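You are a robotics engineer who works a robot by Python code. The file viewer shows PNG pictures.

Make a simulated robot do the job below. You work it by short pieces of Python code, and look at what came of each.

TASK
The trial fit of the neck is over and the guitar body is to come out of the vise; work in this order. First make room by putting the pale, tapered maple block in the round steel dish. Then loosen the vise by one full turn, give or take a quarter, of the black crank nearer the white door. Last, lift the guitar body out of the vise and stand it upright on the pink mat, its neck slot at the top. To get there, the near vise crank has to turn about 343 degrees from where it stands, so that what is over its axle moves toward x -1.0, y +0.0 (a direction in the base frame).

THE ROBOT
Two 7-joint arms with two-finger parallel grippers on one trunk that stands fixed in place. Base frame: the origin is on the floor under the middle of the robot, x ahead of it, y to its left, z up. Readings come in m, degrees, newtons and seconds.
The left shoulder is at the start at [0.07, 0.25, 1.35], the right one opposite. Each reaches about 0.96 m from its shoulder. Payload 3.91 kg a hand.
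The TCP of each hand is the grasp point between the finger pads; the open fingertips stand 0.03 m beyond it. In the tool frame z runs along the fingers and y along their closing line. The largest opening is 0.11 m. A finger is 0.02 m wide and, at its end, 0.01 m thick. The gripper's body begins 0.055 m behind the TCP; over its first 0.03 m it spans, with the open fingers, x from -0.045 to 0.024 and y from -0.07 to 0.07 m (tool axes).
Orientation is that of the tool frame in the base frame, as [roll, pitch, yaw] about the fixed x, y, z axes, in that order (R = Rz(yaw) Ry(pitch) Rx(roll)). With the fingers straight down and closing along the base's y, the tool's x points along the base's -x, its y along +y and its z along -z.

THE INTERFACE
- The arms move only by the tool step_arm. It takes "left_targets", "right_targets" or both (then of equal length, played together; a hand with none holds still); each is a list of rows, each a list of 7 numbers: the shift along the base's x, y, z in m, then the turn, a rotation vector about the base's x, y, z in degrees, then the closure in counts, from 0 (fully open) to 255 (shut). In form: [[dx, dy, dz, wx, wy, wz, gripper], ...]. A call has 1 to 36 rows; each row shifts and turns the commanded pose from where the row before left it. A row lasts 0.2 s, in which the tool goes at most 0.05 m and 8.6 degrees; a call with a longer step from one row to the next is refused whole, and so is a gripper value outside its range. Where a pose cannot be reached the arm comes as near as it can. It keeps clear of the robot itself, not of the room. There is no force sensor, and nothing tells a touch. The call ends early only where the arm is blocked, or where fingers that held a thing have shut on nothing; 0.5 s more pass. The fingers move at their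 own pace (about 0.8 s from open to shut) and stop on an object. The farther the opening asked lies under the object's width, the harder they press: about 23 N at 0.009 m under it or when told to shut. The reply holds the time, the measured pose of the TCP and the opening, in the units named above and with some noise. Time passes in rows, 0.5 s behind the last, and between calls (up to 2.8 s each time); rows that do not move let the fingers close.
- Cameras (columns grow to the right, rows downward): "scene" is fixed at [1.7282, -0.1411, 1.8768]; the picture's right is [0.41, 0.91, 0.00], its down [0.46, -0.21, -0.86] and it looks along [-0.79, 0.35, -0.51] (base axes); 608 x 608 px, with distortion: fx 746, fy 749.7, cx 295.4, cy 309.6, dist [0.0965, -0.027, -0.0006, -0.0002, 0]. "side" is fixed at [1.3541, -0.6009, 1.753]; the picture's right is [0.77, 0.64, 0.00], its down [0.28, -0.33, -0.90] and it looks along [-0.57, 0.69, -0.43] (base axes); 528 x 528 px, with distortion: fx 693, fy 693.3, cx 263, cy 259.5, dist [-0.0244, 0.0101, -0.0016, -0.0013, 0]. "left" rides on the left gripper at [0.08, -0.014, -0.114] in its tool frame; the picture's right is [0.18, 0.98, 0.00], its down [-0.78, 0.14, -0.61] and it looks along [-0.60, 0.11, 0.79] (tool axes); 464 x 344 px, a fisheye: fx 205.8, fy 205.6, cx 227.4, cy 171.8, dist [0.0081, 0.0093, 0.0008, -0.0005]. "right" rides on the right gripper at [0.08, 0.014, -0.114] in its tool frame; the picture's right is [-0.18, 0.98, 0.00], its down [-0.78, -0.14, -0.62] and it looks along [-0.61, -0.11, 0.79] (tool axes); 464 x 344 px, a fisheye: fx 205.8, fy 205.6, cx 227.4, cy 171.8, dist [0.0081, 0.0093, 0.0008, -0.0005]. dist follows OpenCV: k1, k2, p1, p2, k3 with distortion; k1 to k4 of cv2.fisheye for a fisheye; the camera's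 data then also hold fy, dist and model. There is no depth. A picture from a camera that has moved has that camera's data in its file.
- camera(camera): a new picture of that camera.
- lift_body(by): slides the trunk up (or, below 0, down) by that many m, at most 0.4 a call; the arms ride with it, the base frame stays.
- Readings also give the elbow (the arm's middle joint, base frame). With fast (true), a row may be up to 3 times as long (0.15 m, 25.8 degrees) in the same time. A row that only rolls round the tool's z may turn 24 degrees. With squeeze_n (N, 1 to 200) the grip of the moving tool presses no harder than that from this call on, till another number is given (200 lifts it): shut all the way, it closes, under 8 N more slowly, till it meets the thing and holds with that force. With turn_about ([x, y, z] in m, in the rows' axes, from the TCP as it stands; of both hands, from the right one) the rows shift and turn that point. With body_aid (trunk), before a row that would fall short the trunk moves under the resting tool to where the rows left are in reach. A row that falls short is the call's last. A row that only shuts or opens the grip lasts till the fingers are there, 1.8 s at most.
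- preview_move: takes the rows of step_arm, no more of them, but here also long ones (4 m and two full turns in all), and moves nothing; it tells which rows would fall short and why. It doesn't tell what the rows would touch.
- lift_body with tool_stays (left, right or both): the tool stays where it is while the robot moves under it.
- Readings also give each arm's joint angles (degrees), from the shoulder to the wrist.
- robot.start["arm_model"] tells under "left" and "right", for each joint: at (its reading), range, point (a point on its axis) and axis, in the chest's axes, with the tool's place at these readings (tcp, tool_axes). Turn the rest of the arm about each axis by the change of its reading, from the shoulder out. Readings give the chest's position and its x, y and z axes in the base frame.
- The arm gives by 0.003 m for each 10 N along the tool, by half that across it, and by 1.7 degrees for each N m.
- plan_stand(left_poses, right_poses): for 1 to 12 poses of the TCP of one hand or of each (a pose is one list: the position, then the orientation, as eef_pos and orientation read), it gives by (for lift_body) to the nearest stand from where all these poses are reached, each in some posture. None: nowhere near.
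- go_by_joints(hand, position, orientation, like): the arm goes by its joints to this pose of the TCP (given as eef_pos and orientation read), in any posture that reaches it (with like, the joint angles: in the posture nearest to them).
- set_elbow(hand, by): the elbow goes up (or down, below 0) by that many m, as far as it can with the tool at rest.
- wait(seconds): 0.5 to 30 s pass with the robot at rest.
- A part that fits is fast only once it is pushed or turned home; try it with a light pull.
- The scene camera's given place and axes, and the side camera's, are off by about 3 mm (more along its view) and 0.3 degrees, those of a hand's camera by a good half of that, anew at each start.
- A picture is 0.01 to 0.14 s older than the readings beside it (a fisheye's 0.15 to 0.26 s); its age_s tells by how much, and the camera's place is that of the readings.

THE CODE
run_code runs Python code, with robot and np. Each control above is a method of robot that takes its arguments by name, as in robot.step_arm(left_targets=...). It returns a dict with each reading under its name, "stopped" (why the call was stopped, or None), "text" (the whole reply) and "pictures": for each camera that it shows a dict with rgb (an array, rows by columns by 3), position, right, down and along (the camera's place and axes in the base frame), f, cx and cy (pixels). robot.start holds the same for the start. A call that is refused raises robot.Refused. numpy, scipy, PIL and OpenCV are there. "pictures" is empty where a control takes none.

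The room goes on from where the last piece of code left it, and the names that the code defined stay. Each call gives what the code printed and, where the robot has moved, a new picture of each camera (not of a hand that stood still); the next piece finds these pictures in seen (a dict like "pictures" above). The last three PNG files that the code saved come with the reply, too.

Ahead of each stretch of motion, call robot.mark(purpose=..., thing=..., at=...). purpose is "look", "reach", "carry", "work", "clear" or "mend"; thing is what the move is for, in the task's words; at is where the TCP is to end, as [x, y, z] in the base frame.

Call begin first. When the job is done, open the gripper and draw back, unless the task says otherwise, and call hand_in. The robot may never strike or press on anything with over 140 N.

Request:
begin()

```text
The code runs in /workdir/runs/start0.
t: 0.0
left_eef_pos: [0.376, 0.4744, 1.3541]
left_orientation: [-180.0, 0.0, -179.9]
left_grip_width: 0.11
left_joint angles: [21.3, 107.9, 0.3, 119.6, 115.8, -100.2, 28.6]
left_elbow: [0.0427, 0.6288, 1.4754]
right_eef_pos: [0.5773, 0.0223, 1.3221]
right_orientation: [-180.0, -0.1, -179.9]
right_grip_width: 0.1099
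right_joint angles: [109.7, 13.7, -92.1, 85.2, -71.2, 94.0, -108.1]
right_elbow: [0.4418, -0.3266, 1.4818]
trunk travel left (down, up): [-0.785, 0.155]
chest position: [0.0035, 0.0019, 1.349]
chest axes: [[1.0, 0.0, -0.0031], [0.0, 1.0, -0.0017], [0.0031, 0.0017, 1.0]]
at 0 s; pictures: scene, right, left, side
```

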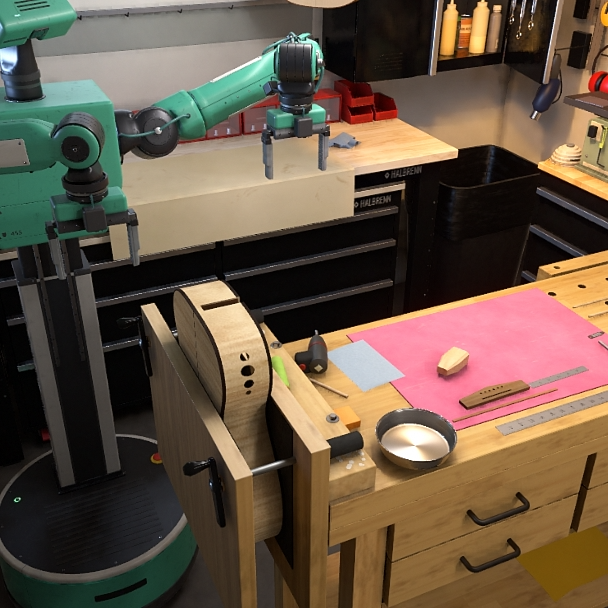

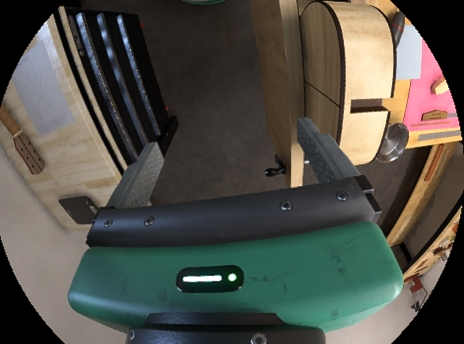

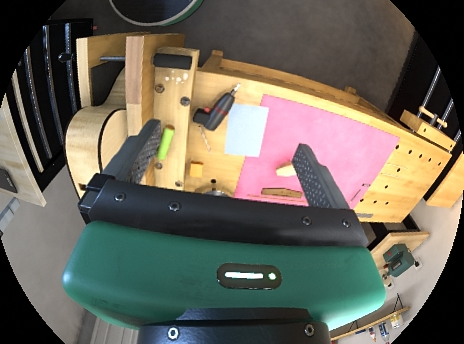

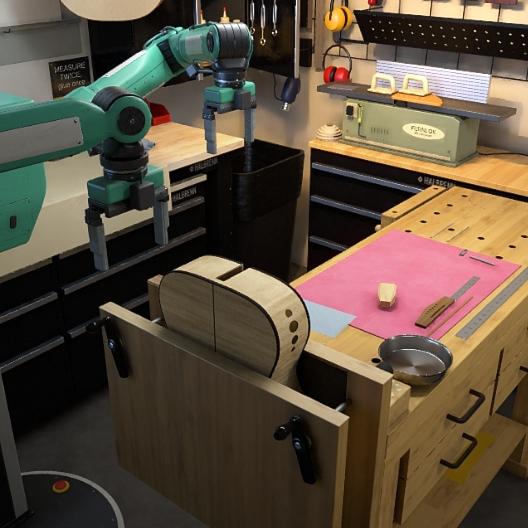

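```python
from PIL import Image
import cv2, json
S=robot.start
print(S.keys())
for k,v in S['pictures'].items():
    print(k,{a:(b if a!='rgb' else b.shape) for a,b in v.items()})
print(S['arm_model'])
def crop(p,box,name,s=4):
    im=Image.fromarray(p['rgb'] if isinstance(p,dict) else p).crop(box)
    im=im.resize((im.width*s,im.height*s),Image.BICUBIC); im.save(name)
P0=S['pictures']
crop(P0['scene'],(0,0,608,608),'scene0.png',2)
crop(P0['side'],(0,0,528,528),'side0.png',2)
crop(P0['left'],(0,0,464,344),'left0.png',3)
```

```text
dict_keys(['stopped', 'text', 't', 'left_eef_pos', 'left_orientation', 'left_grip_width', 'left_joint angles', 'left_elbow', 'right_eef_pos', 'right_orientation', 'right_grip_width', 'right_joint angles', 'right_elbow', 'trunk travel left (down, up)', 'chest position', 'chest axes', 'pictures', 'arm_model'])
scene {'position': array([ 1.7282, -0.1411,  1.8768]), 'right': array([0.4111, 0.9116, 0.    ]), 'down': array([ 0.4627, -0.2087, -0.8616]), 'along': array([-0.7854,  0.3542, -0.5076]), 'f': 746.0, 'cx': 295.4, 'cy': 309.6, 'fy': 749.7, 'dist': array([ 0.0965, -0.027 , -0.0006, -0.0002,  0.    ]), 'model': 'radial', 'age_s': 0.056, 'rgb': (608, 608, 3)}
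right {'position': array([0.4979, 0.0373, 1.4359]), 'right': array([ 0.178 ,  0.9841, -0.0012]), 'down': array([ 0.7771, -0.1398,  0.6136]), 'along': array([ 0.6037, -0.1102, -0.7895]), 'f': 205.8, 'cx': 227.4, 'cy': 171.8, 'fy': 205.6, 'dist': array([ 0.0081,  0.0093,  0.0008, -0.0005]), 'model': 'fisheye', 'age_s': 0.22, 'rgb': (344, 464, 3)}
left {'position': array([0.2957, 0.4609, 1.4667]), 'right': array([-1.798e-01,  9.837e-01, -9.000e-04]), 'down': array([0.7753, 0.1423, 0.6153]), 'along': array([ 0.6054,  0.1099, -0.7883]), 'f': 205.8, 'cx': 227.4, 'cy': 171.8, 'fy': 205.6, 'dist': array([ 0.0081,  0.0093,  0.0008, -0.0005]), 'model': 'fisheye', 'age_s': 0.183, 'rgb': (344, 464, 3)}
side {'position': array([ 1.3541, -0.6009,  1.753 ]), 'right': array([0.7707, 0.6372, 0.    ]), 'down': array([ 0.2769, -0.3349, -0.9006]), 'along': array([-0.5739,  0.6942, -0.4345]), 'f': 693.0, 'cx': 263.0, 'cy': 259.5, 'fy': 693.3, 'dist': array([-0.0244,  0.0101, -0.0016, -0.0013,  0.    ]), 'model': 'radial', 'age_s': 0.041, 'rgb': (528, 528, 3)}
{'left': {'at': [21.27, 107.89, 0.32, 119.6, 115.83, -100.17, 28.65], 'range': [[-66.0, 170.0], [-23.0, 147.0], [-147.0, 147.0], [2.0, 144.0], [-164.0, 164.0], [-115.0, 115.0], [-172.0, 172.0]], 'point': [[0.0658, 0.1721, 0.0008], [0.0658, 0.2477, 0.001], [0.0523, 0.3618, 0.0355], [0.0394, 0.6281, 0.1234], [0.1488, 0.5887, 0.1534], [0.366, 0.47, 0.1988], [0.3663, 0.4701, 0.1438]], 'axis': [[0.0, -1.0, -0.0017], [0.9307, -0.0006, 0.3657], [0.1124, -0.9511, -0.2876], [0.3532, 0.3087, -0.8831], [-0.8631, 0.4719, -0.1803], [-0.4789, -0.8779, -0.005], [-0.0057, -0.0026, 1.0]], 'slides': [False, False, False, False, False, False, False], 'tcp': [0.367, 0.4705, 0.0088], 'tool_axes': [[-1.0, -0.0005, -0.0057], [-0.0006, 1.0, 0.0026], [0.0057, 0.0026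, -1.0]]}, 'right': {'at': [109.69, 13.65, -92.13, 85.23, -71.23, 94.03, -108.1], 'range': [[-66.0, 170.0], [-23.0, 147.0], [-147.0, 147.0], [2.0, 144.0], [-164.0, 164.0], [-115.0, 115.0], [-172.0, 172.0]], 'point': [[0.0658, -0.1767, 0.0002], [0.0658, -0.2523, 0.0001], [0.1754, -0.2807, 0.0397], [0.436, -0.3276, 0.133], [0.4905, -0.2217, 0.1483], [0.5684, 0.0168, 0.167], [0.5687, 0.017, 0.112]], 'axis': [[0.0, -1.0, -0.0017], [0.3399, 0.0016, -0.9404], [0.9139, -0.2366, 0.3299], [-0.3315, 0.0344, 0.9428], [0.3096, 0.9479, 0.0743], [-0.9505, 0.3108, -0.0042], [0.0052, 0.0024, -1.0]], 'slides': [False, False, False, False, False, False, False], 'tcp': [0.5694, 0.0173, -0.023], 'tool_axes': [[-1.0, 0.0002, -0.0052], [0.0002, 1.0, 0.0024], [0.0052, 0.0024, -1.0]]}}
at 0 s; pictures: scene0.png, side0.png, left0.png
```

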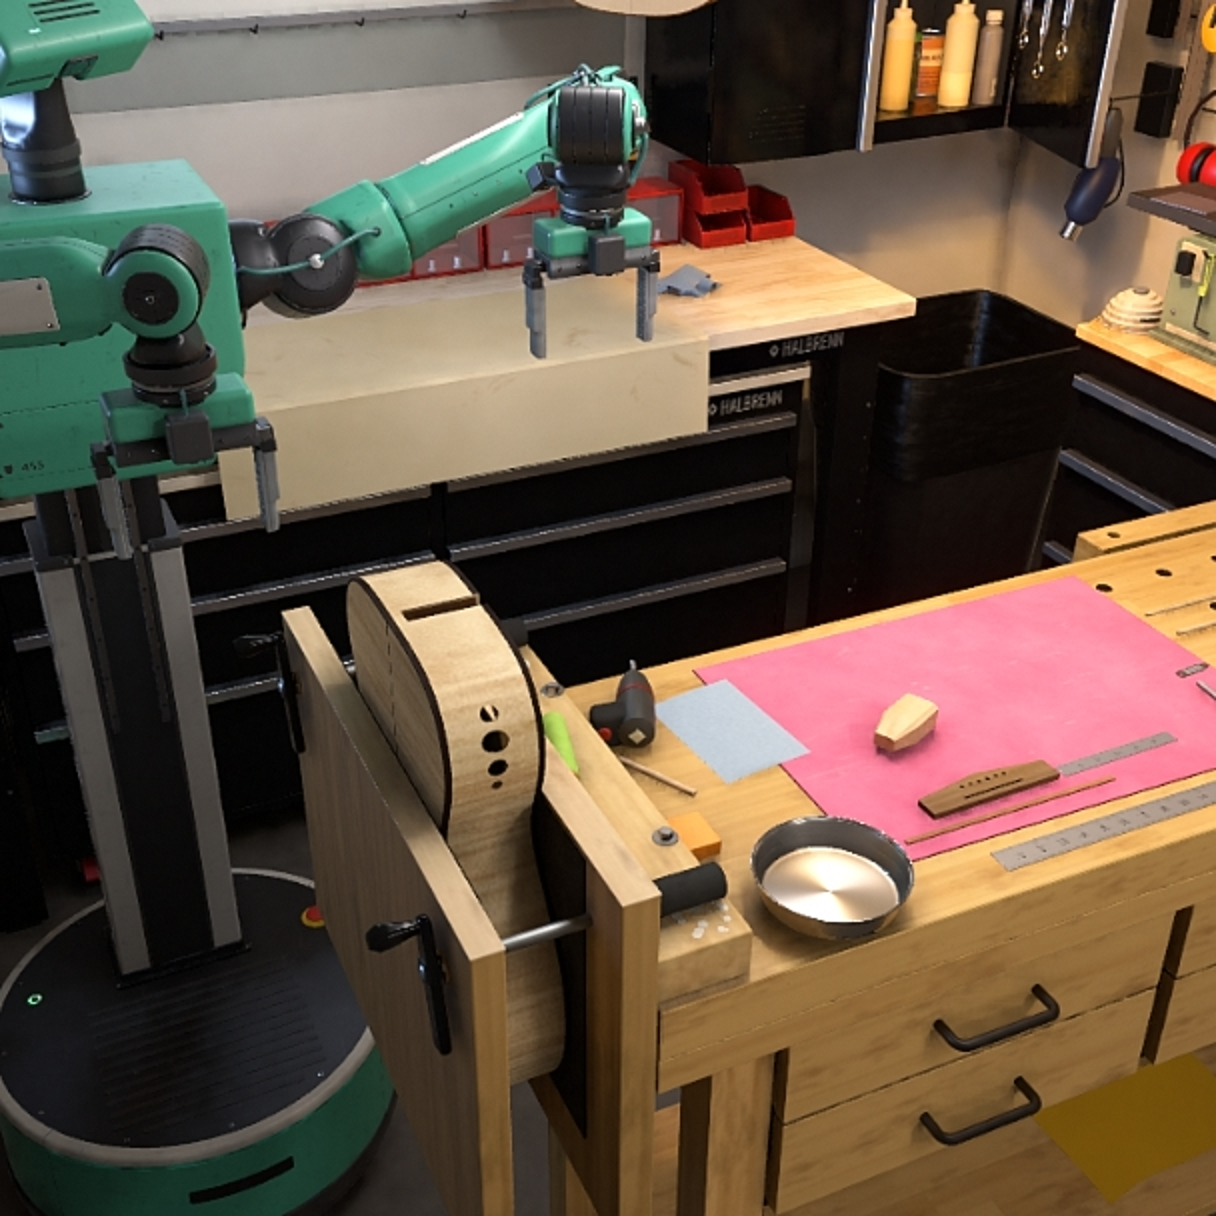

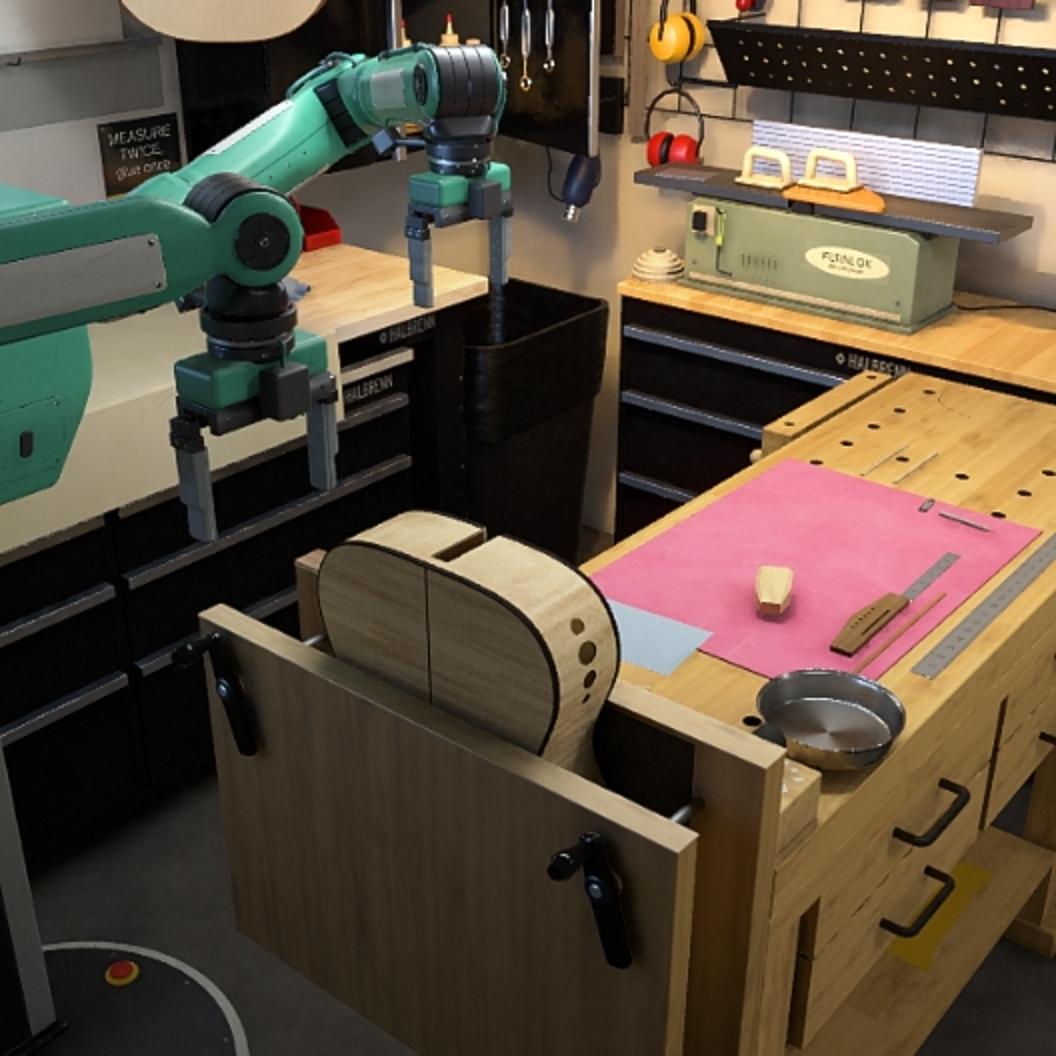

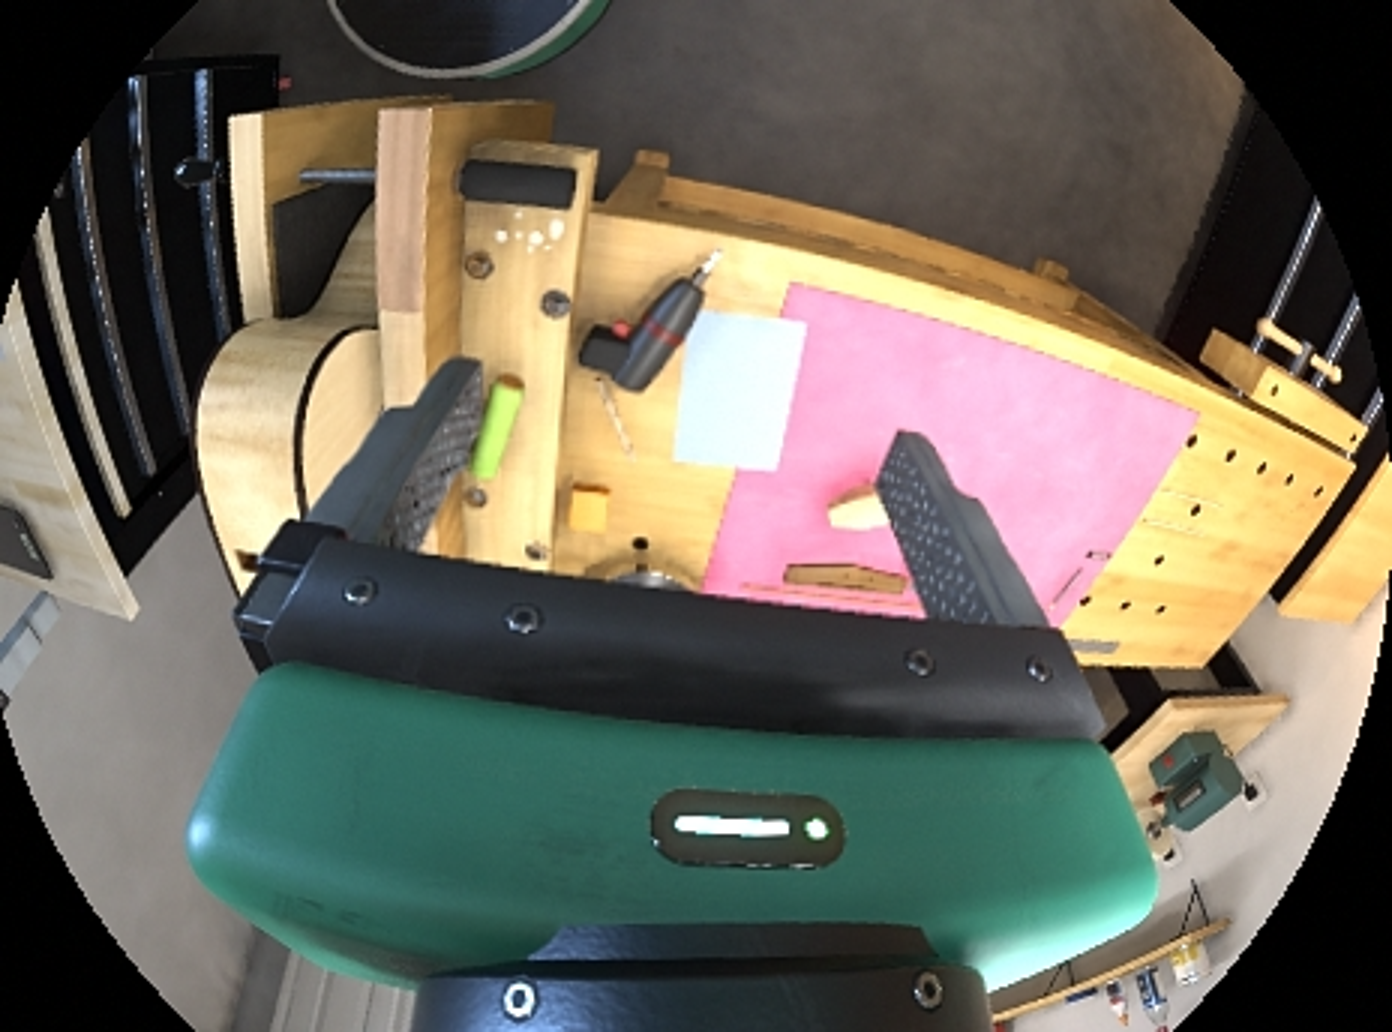

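```python
def ray(p,u,v):
    K=np.array([[p['f'],0,p['cx']],[0,p['fy'],p['cy']],[0,0,1.]])
    pt=np.array([[[u,v]]],float)
    if p['model']=='fisheye':
        xd=(u-p['cx'])/p['f']; yd=(v-p['cy'])/p['fy']; td=np.hypot(xd,yd); t=td; k=p['dist']
        for i in range(30):
            t=t-(t*(1+k[0]*t**2+k[1]*t**4+k[2]*t**6+k[3]*t**8)-td)/(1+3*k[0]*t**2+5*k[1]*t**4+7*k[2]*t**6+9*k[3]*t**8)
        d=np.array([np.sin(t)*xd/max(td,1e-9),np.sin(t)*yd/max(td,1e-9),np.cos(t)])
    else:
        x,y=cv2.undistortPoints(pt,K,np.array(p['dist'],float))[0,0]; d=np.array([x,y,1.])
    d=d[0]*np.array(p['right'])+d[1]*np.array(p['down'])+d[2]*np.array(p['along'])
    return np.array(p['position'],float),d/np.linalg.norm(d)
def proj(p,X):
    X=np.atleast_2d(np.array(X,float))-p['position']
    c=np.stack([X@p['right'],X@p['down'],X@p['along']],1); k=p['dist']
    if p['model']=='fisheye':
        r=np.hypot(c[:,0],c[:,1]); t=np.arctan2(r,c[:,2]); td=t*(1+k[0]*t**2+k[1]*t**4+k[2]*t**6+k[3]*t**8)
        x=td*c[:,0]/np.maximum(r,1e-9); y=td*c[:,1]/np.maximum(r,1e-9)
    else:
        a=c[:,0]/c[:,2]; b=c[:,1]/c[:,2]; r2=a*a+b*b; g=1+k[0]*r2+k[1]*r2**2+k[4]*r2**3
        x=a*g+2*k[2]*a*b+k[3]*(r2+2*a*a); y=b*g+k[2]*(r2+2*b*b)+2*k[3]*a*b
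    return np.stack([p['f']*x+p['cx'],p['fy']*y+p['cy']],1)
def tri(*obs):
    A=np.zeros((3,3));b=np.zeros(3);R=[]
    for p,u,v in obs:
        o,d=ray(p,u,v);M=np.eye(3)-np.outer(d,d);A+=M;b+=M@o;R.append((o,M))
    X=np.linalg.solve(A,b)
    return X.round(4),[round(float(np.linalg.norm(M@(X-o))),4) for o,M in R]
def onplane(p,u,v,ax,val):
    o,d=ray(p,u,v); return (o+d*(val-o[ax])/d[ax]).round(4)
def persp(p,along,up,fov,n=700):
    a=np.array(along,float);a/=np.linalg.norm(a); r=np.cross(a,up);r/=np.linalg.norm(r); d=np.cross(a,r)
    f=n/2/np.tan(np.radians(fov/2)); g=(np.arange(n)-n/2)/f
    U,V=np.meshgrid(g,g); D=a+U[...,None]*r+V[...,None]*d
    uv=proj(p,D.reshape(-1,3)+p['position']).reshape(n,n,2).astype(np.float32)
    return cv2.remap(p['rgb'],uv[...,0],uv[...,1],cv2.INTER_CUBIC)
crop(P0['right'],(0,0,464,344),'right0.png',3)
Image.fromarray(np.hstack([persp(P0['left'],[1,0,-0.3],[0,0,1],140),persp(P0['right'],[1,0,-0.3],[0,0,1],140)])).save('pano.png')
```

```text
at 0 s; pictures: right0.png, pano.png
```

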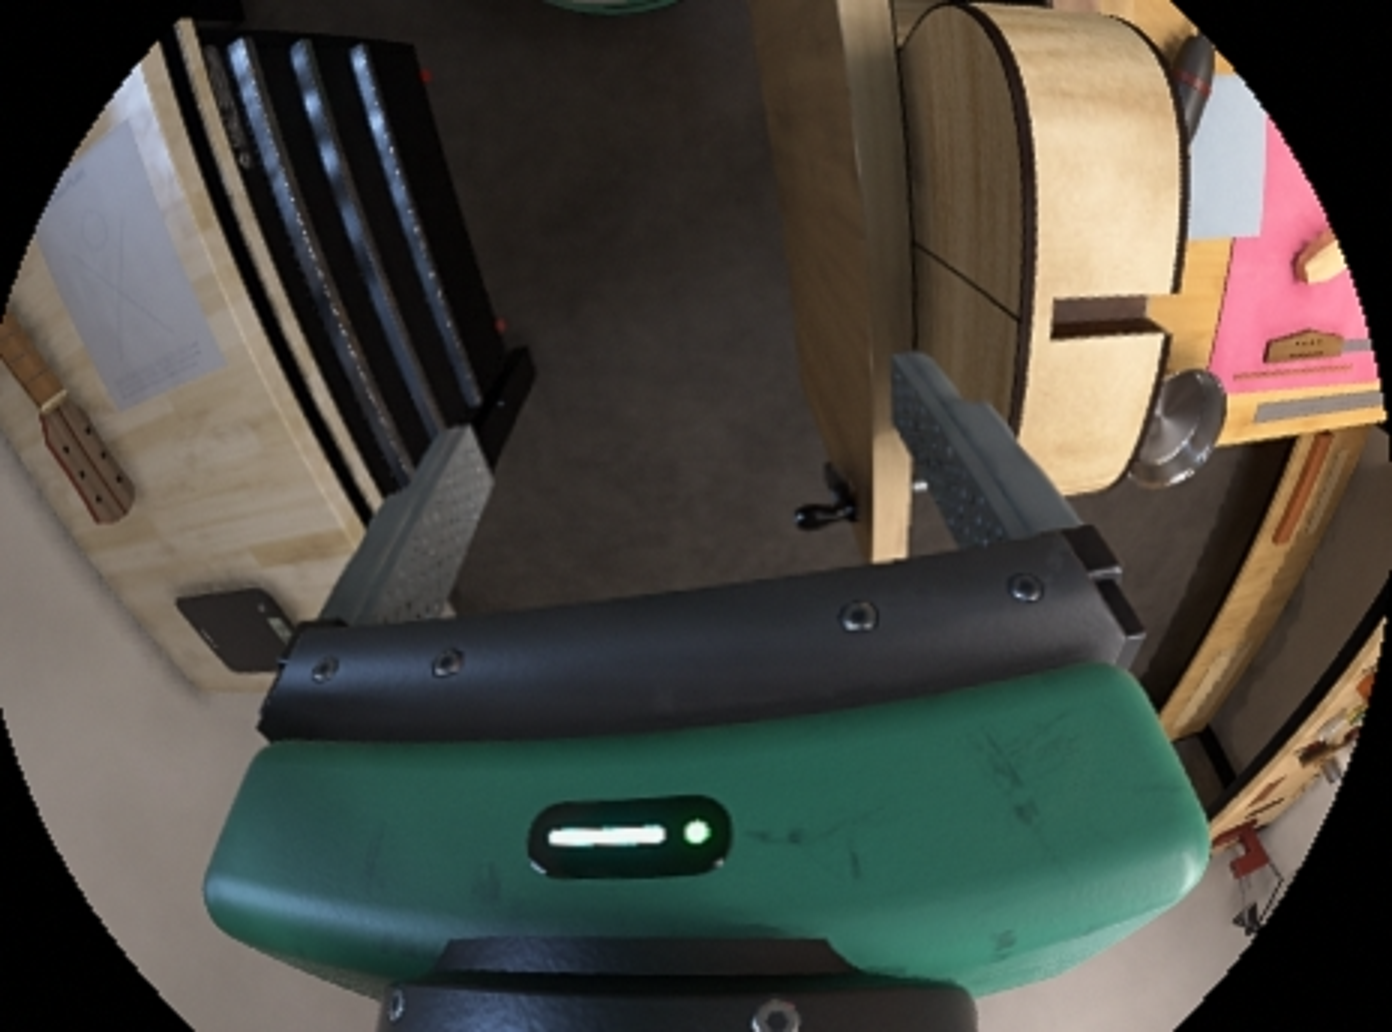

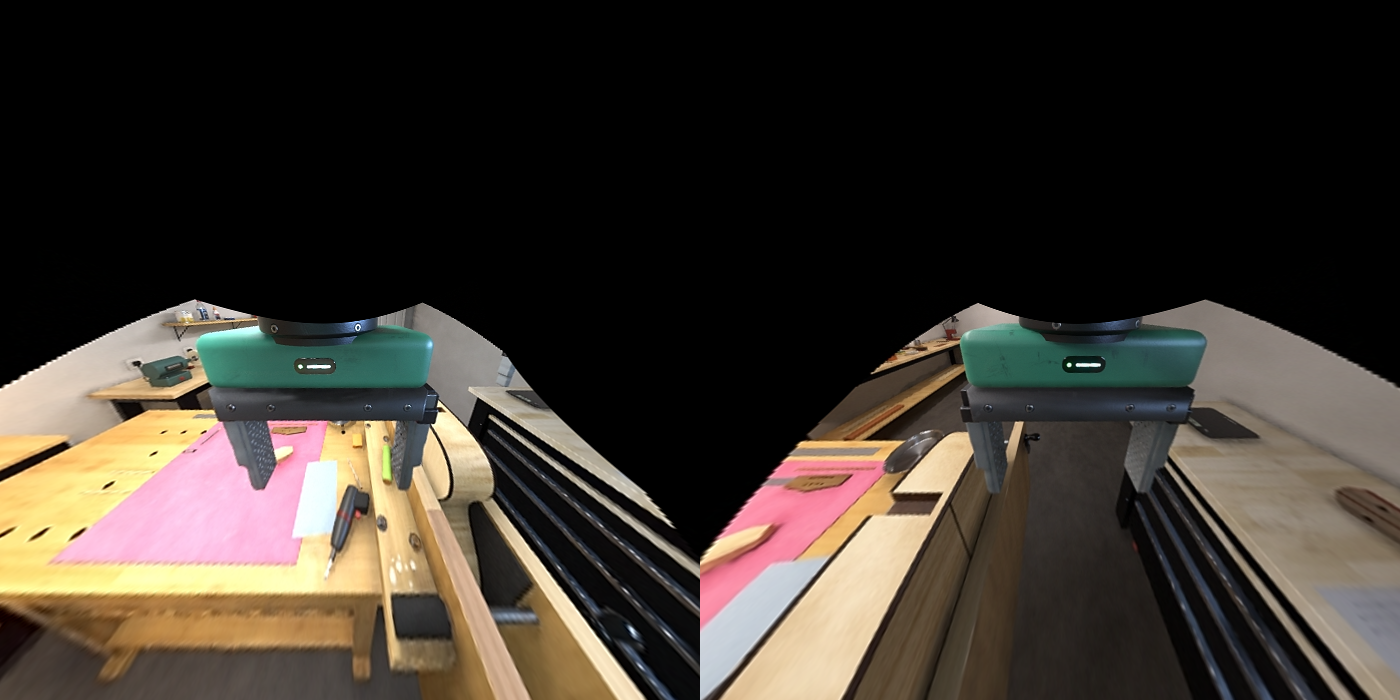

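```python
print(ray(P0['left'],100,332), ray(P0['left'],10,212))
o,d=ray(P0['left'],100,330)
Image.fromarray(np.hstack([persp(P0['left'],d,[0,0,1],50),persp(P0['left'],ray(P0['left'],15,215)[1],[0,0,1],50)])).save('door.png')
def gam(a,g=0.6): return (255*(a/255.)**g).astype(np.uint8)
def grid(p,box,s=8,g=1.0,step=10,marks=None):
    a=gam(p['rgb'],g)[box[1]:box[3],box[0]:box[2]]
    a=cv2.resize(a,None,fx=s,fy=s,interpolation=cv2.INTER_CUBIC).copy()
    for x in range(-(-box[0]//step)*step,box[2],step):
        X=int((x-box[0]+0.5)*s); cv2.line(a,(X,0),(X,8),(0,255,255),1); cv2.putText(a,str(x),(X-12,20),0,0.4,(0,255,255),1)
        for y in range(-(-box[1]//step)*step,box[3],step):
            cv2.circle(a,(X,int((y-box[1]+0.5)*s)),1,(0,255,255),-1)
    for y in range(-(-box[1]//step)*step,box[3],step):
        Y=int((y-box[1]+0.5)*s); cv2.line(a,(0,Y),(8,Y),(0,255,255),1); cv2.putText(a,str(y),(10,Y+4),0,0.4,(0,255,255),1)
    if marks is not None:
        for u,v in proj(p,marks):
            cv2.circle(a,(int((u-box[0]+.5)*s),int((v-box[1]+.5)*s)),2,(255,0,0),-1)
    return a
def save(name,*ims):
    h=max(i.shape[0] for i in ims)
    Image.fromarray(np.hstack([np.pad(i,((0,h-i.shape[0]),(0,4),(0,0))) for i in ims])).save(name)
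save('crankfar.png',grid(P0['scene'],(170,445,250,540),8,0.55),grid(P0['side'],(262,400,342,495),8,0.55))
save('cranknear.png',grid(P0['scene'],(105,295,185,390),8,0.55),grid(P0['side'],(72,295,152,390),8,0.55))
```

```text
(array([0.2957, 0.4609, 1.4667]), array([ 0.93438707, -0.35405995, -0.03952651])) (array([0.2957, 0.4609, 1.4667]), array([ 0.5760632 , -0.76328819, -0.29247621]))
at 0 s; pictures: door.png, crankfar.png, cranknear.png
```

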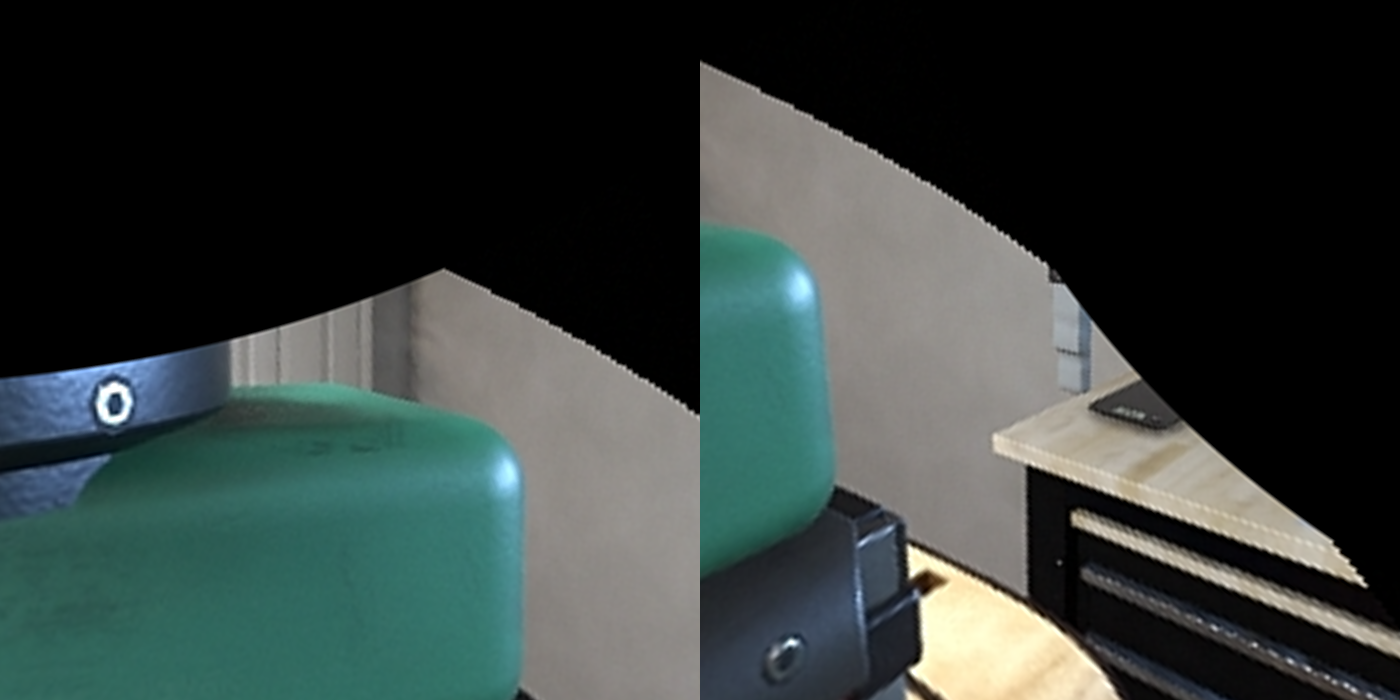

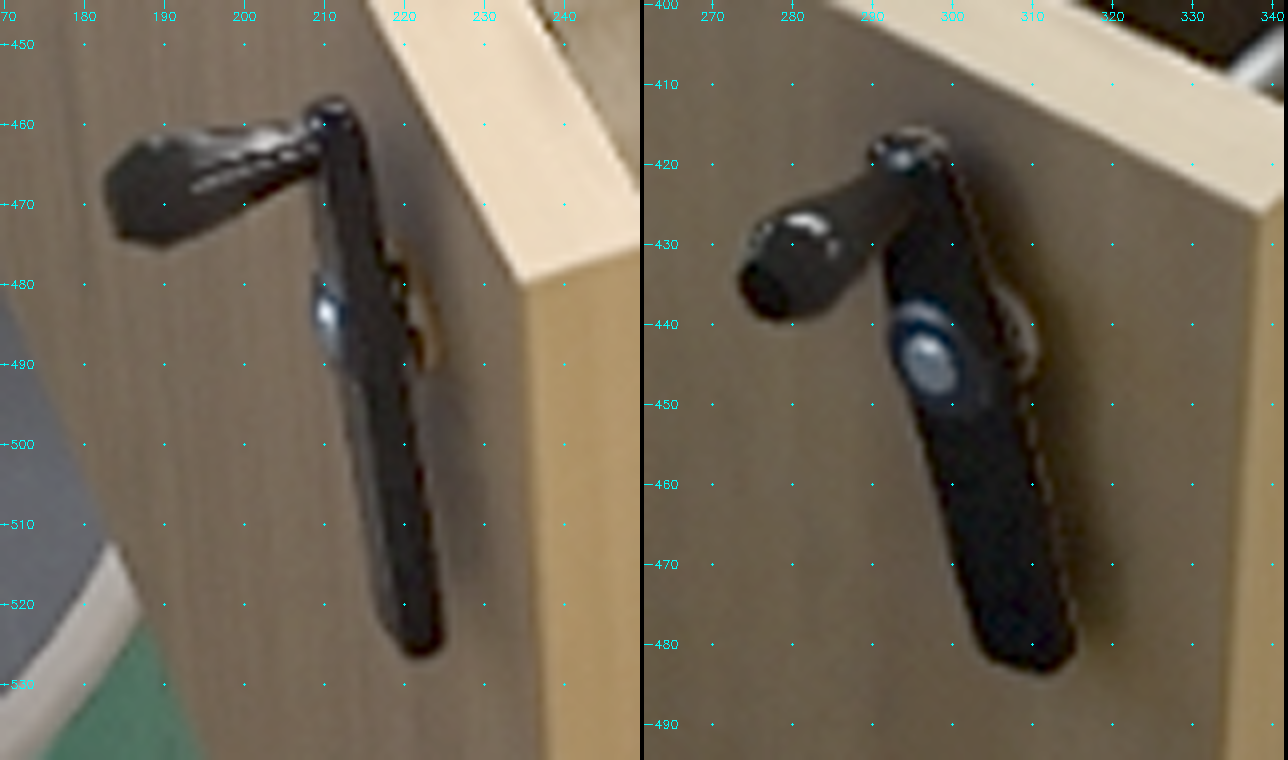

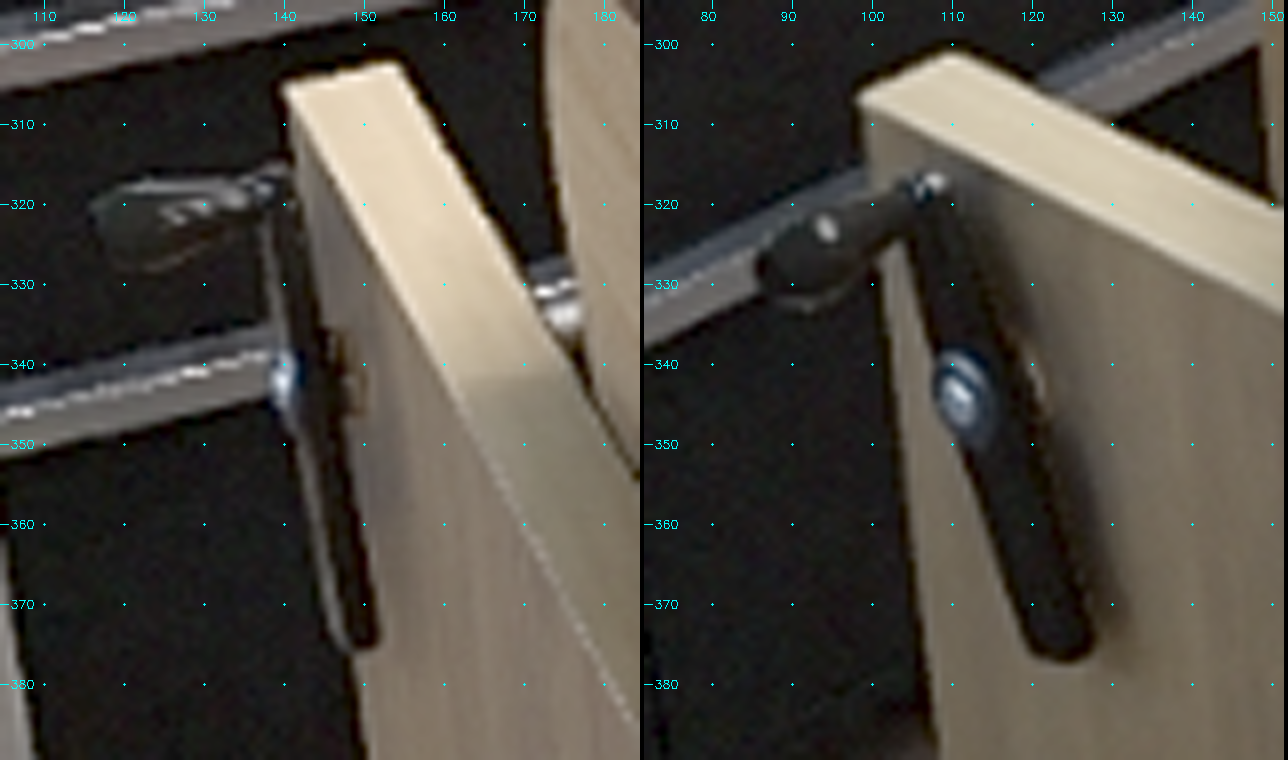

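```python
sc,sd,lf,rt=P0['scene'],P0['side'],P0['left'],P0['right']
print('hub far',tri((sc,210,484),(sd,297,445)))
print('knob end far',tri((sc,184,469.5),(sd,276.5,435.5)), tri((sc,184,469.5),(sd,276.5,435.5),(rt,795/3-.33,517/3-.33)))
print('knob bulge far',tri((sc,189.5,468.3),(sd,280,432.3)), tri((sc,189.5,468.3),(sd,280,432.3),(rt,811/3-.33,516/3-.33)))
print('knob root far',tri((sc,209,463),(sd,293,422)))
print('tail far',tri((sc,221,524),(sd,309,480)))
print('hub near',tri((sc,139.5,342.5),(sd,110.8,344.5)))
print('knob bulge near',tri((sc,122.5,322.5),(sd,92,327)))
print('jaw corner far top out',tri((sc,235,480),(sd,338.5,426)))
print('jaw corner near top out',tri((sc,140,305.5),(sd,98.5,306.5)))
print('jaw corner near top in',tri((sc,154,302.3),(sd,110.5,301.3)))
save('block.png',grid(sc,(425,335,485,390),10,1.2,5),grid(sd,(360,270,420,325),10,1.2,5))
save('dish.png',grid(sc,(365,395,470,480),7,0.8),grid(sd,(365,320,465,400),7,0.8))
save('guitar.png',grid(sc,(160,265,300,430),5,0.7),grid(sd,(145,240,325,405),5,0.7))
```

```text
hub far (array([0.8392, 0.1062, 1.005 ]), [0.0039, 0.0039])
knob end far (array([0.8267, 0.0688, 1.0411]), [0.0032, 0.0032]) (array([0.8219, 0.0721, 1.0359]), [0.0037, 0.0038, 0.001])
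knob bulge far (array([0.8266, 0.078 , 1.0407]), [0.0027, 0.0027]) (array([0.8219, 0.0828, 1.0358]), [0.0041, 0.0034, 0.0033])
knob root far (array([0.8273, 0.1107, 1.0406]), [0.0023, 0.0023])
tail far (array([0.8604, 0.1145, 0.9348]), [0.0019, 0.0019])
hub near (array([0.3766, 0.1054, 1.0062]), [0.0037, 0.0037])
knob bulge near (array([0.3591, 0.0789, 1.0525]), [0.0038, 0.0038])
jaw corner far top out (array([0.901 , 0.1293, 1.0594]), [0.0026, 0.0026])
jaw corner near top out (array([0.3208, 0.1266, 1.0627]), [0.0031, 0.0031])
jaw corner near top in (array([0.3205, 0.1573, 1.0623]), [0.0038, 0.0038])
at 0 s; pictures: block.png, dish.png, guitar.png
```

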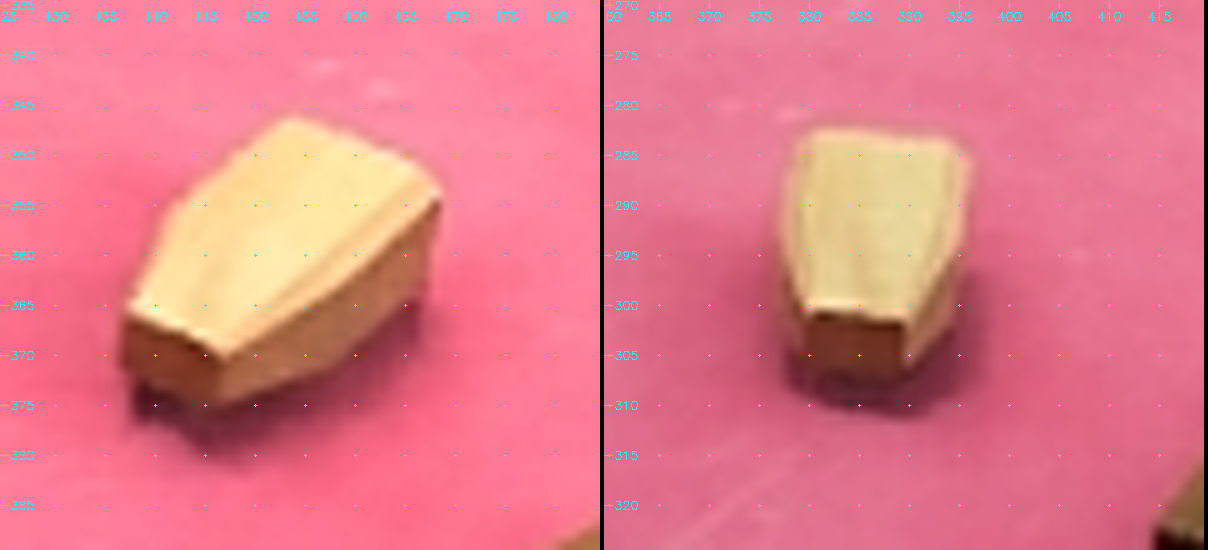

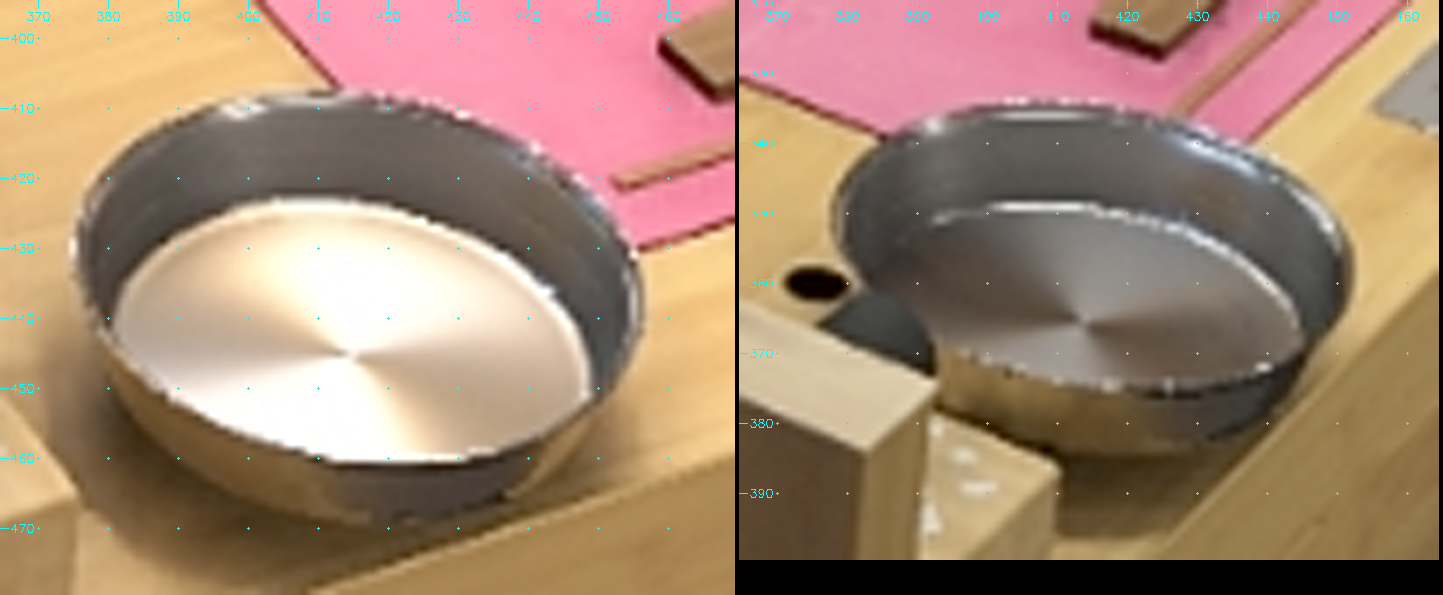

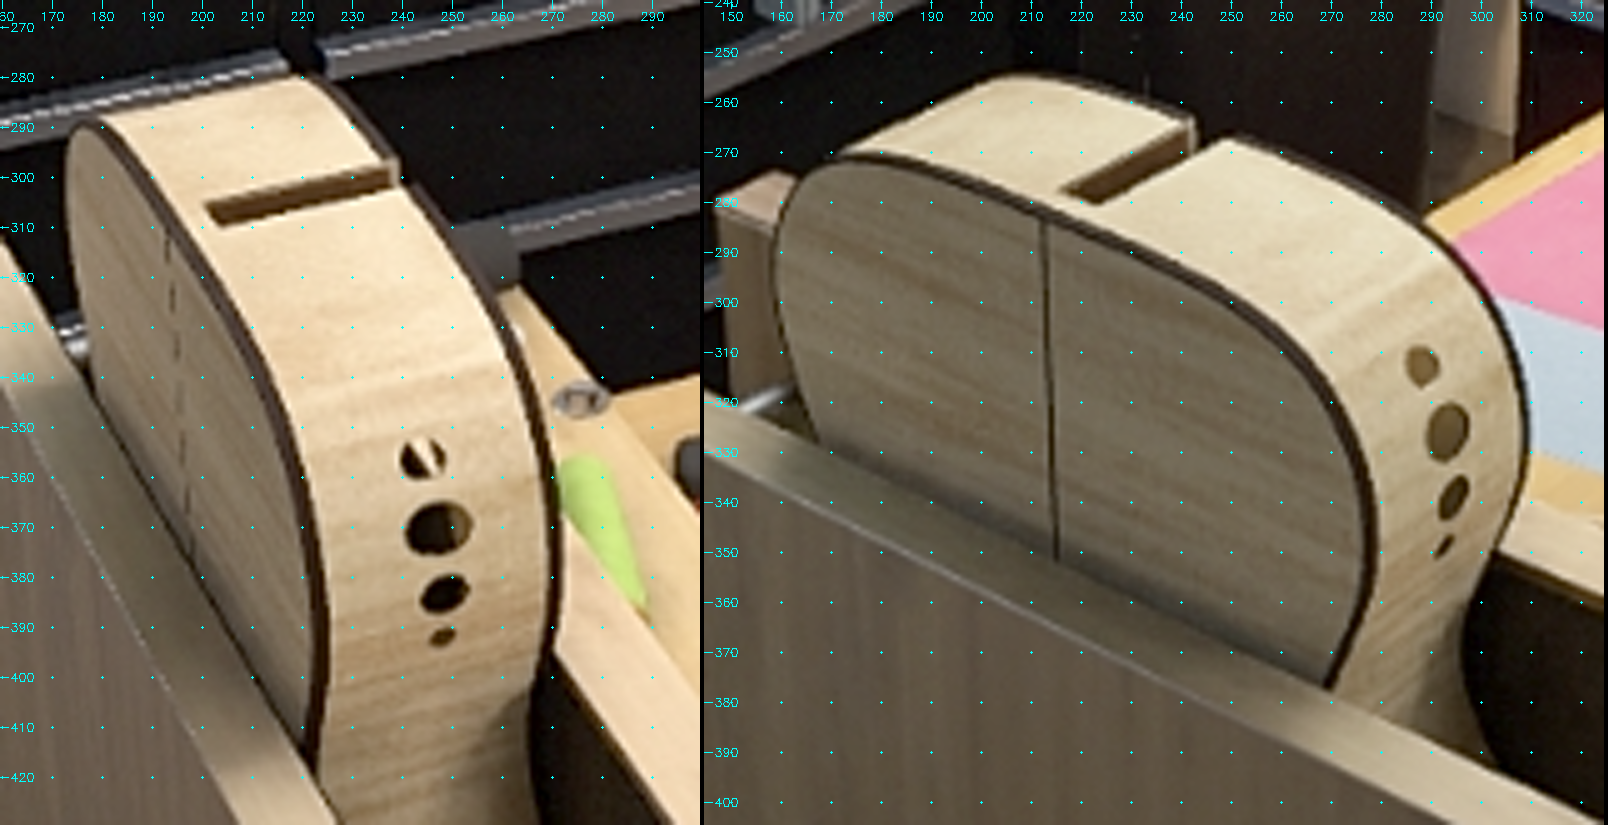

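```python
save('a.png',grid(sc,(310,270,608,450),5,1.0))
save('b.png',grid(sd,(280,210,528,360),6,1.0))
save('c.png',grid(lf,(200,80,450,230),6,1.3))
```

```text
at 0 s; pictures: a.png, b.png, c.png
```

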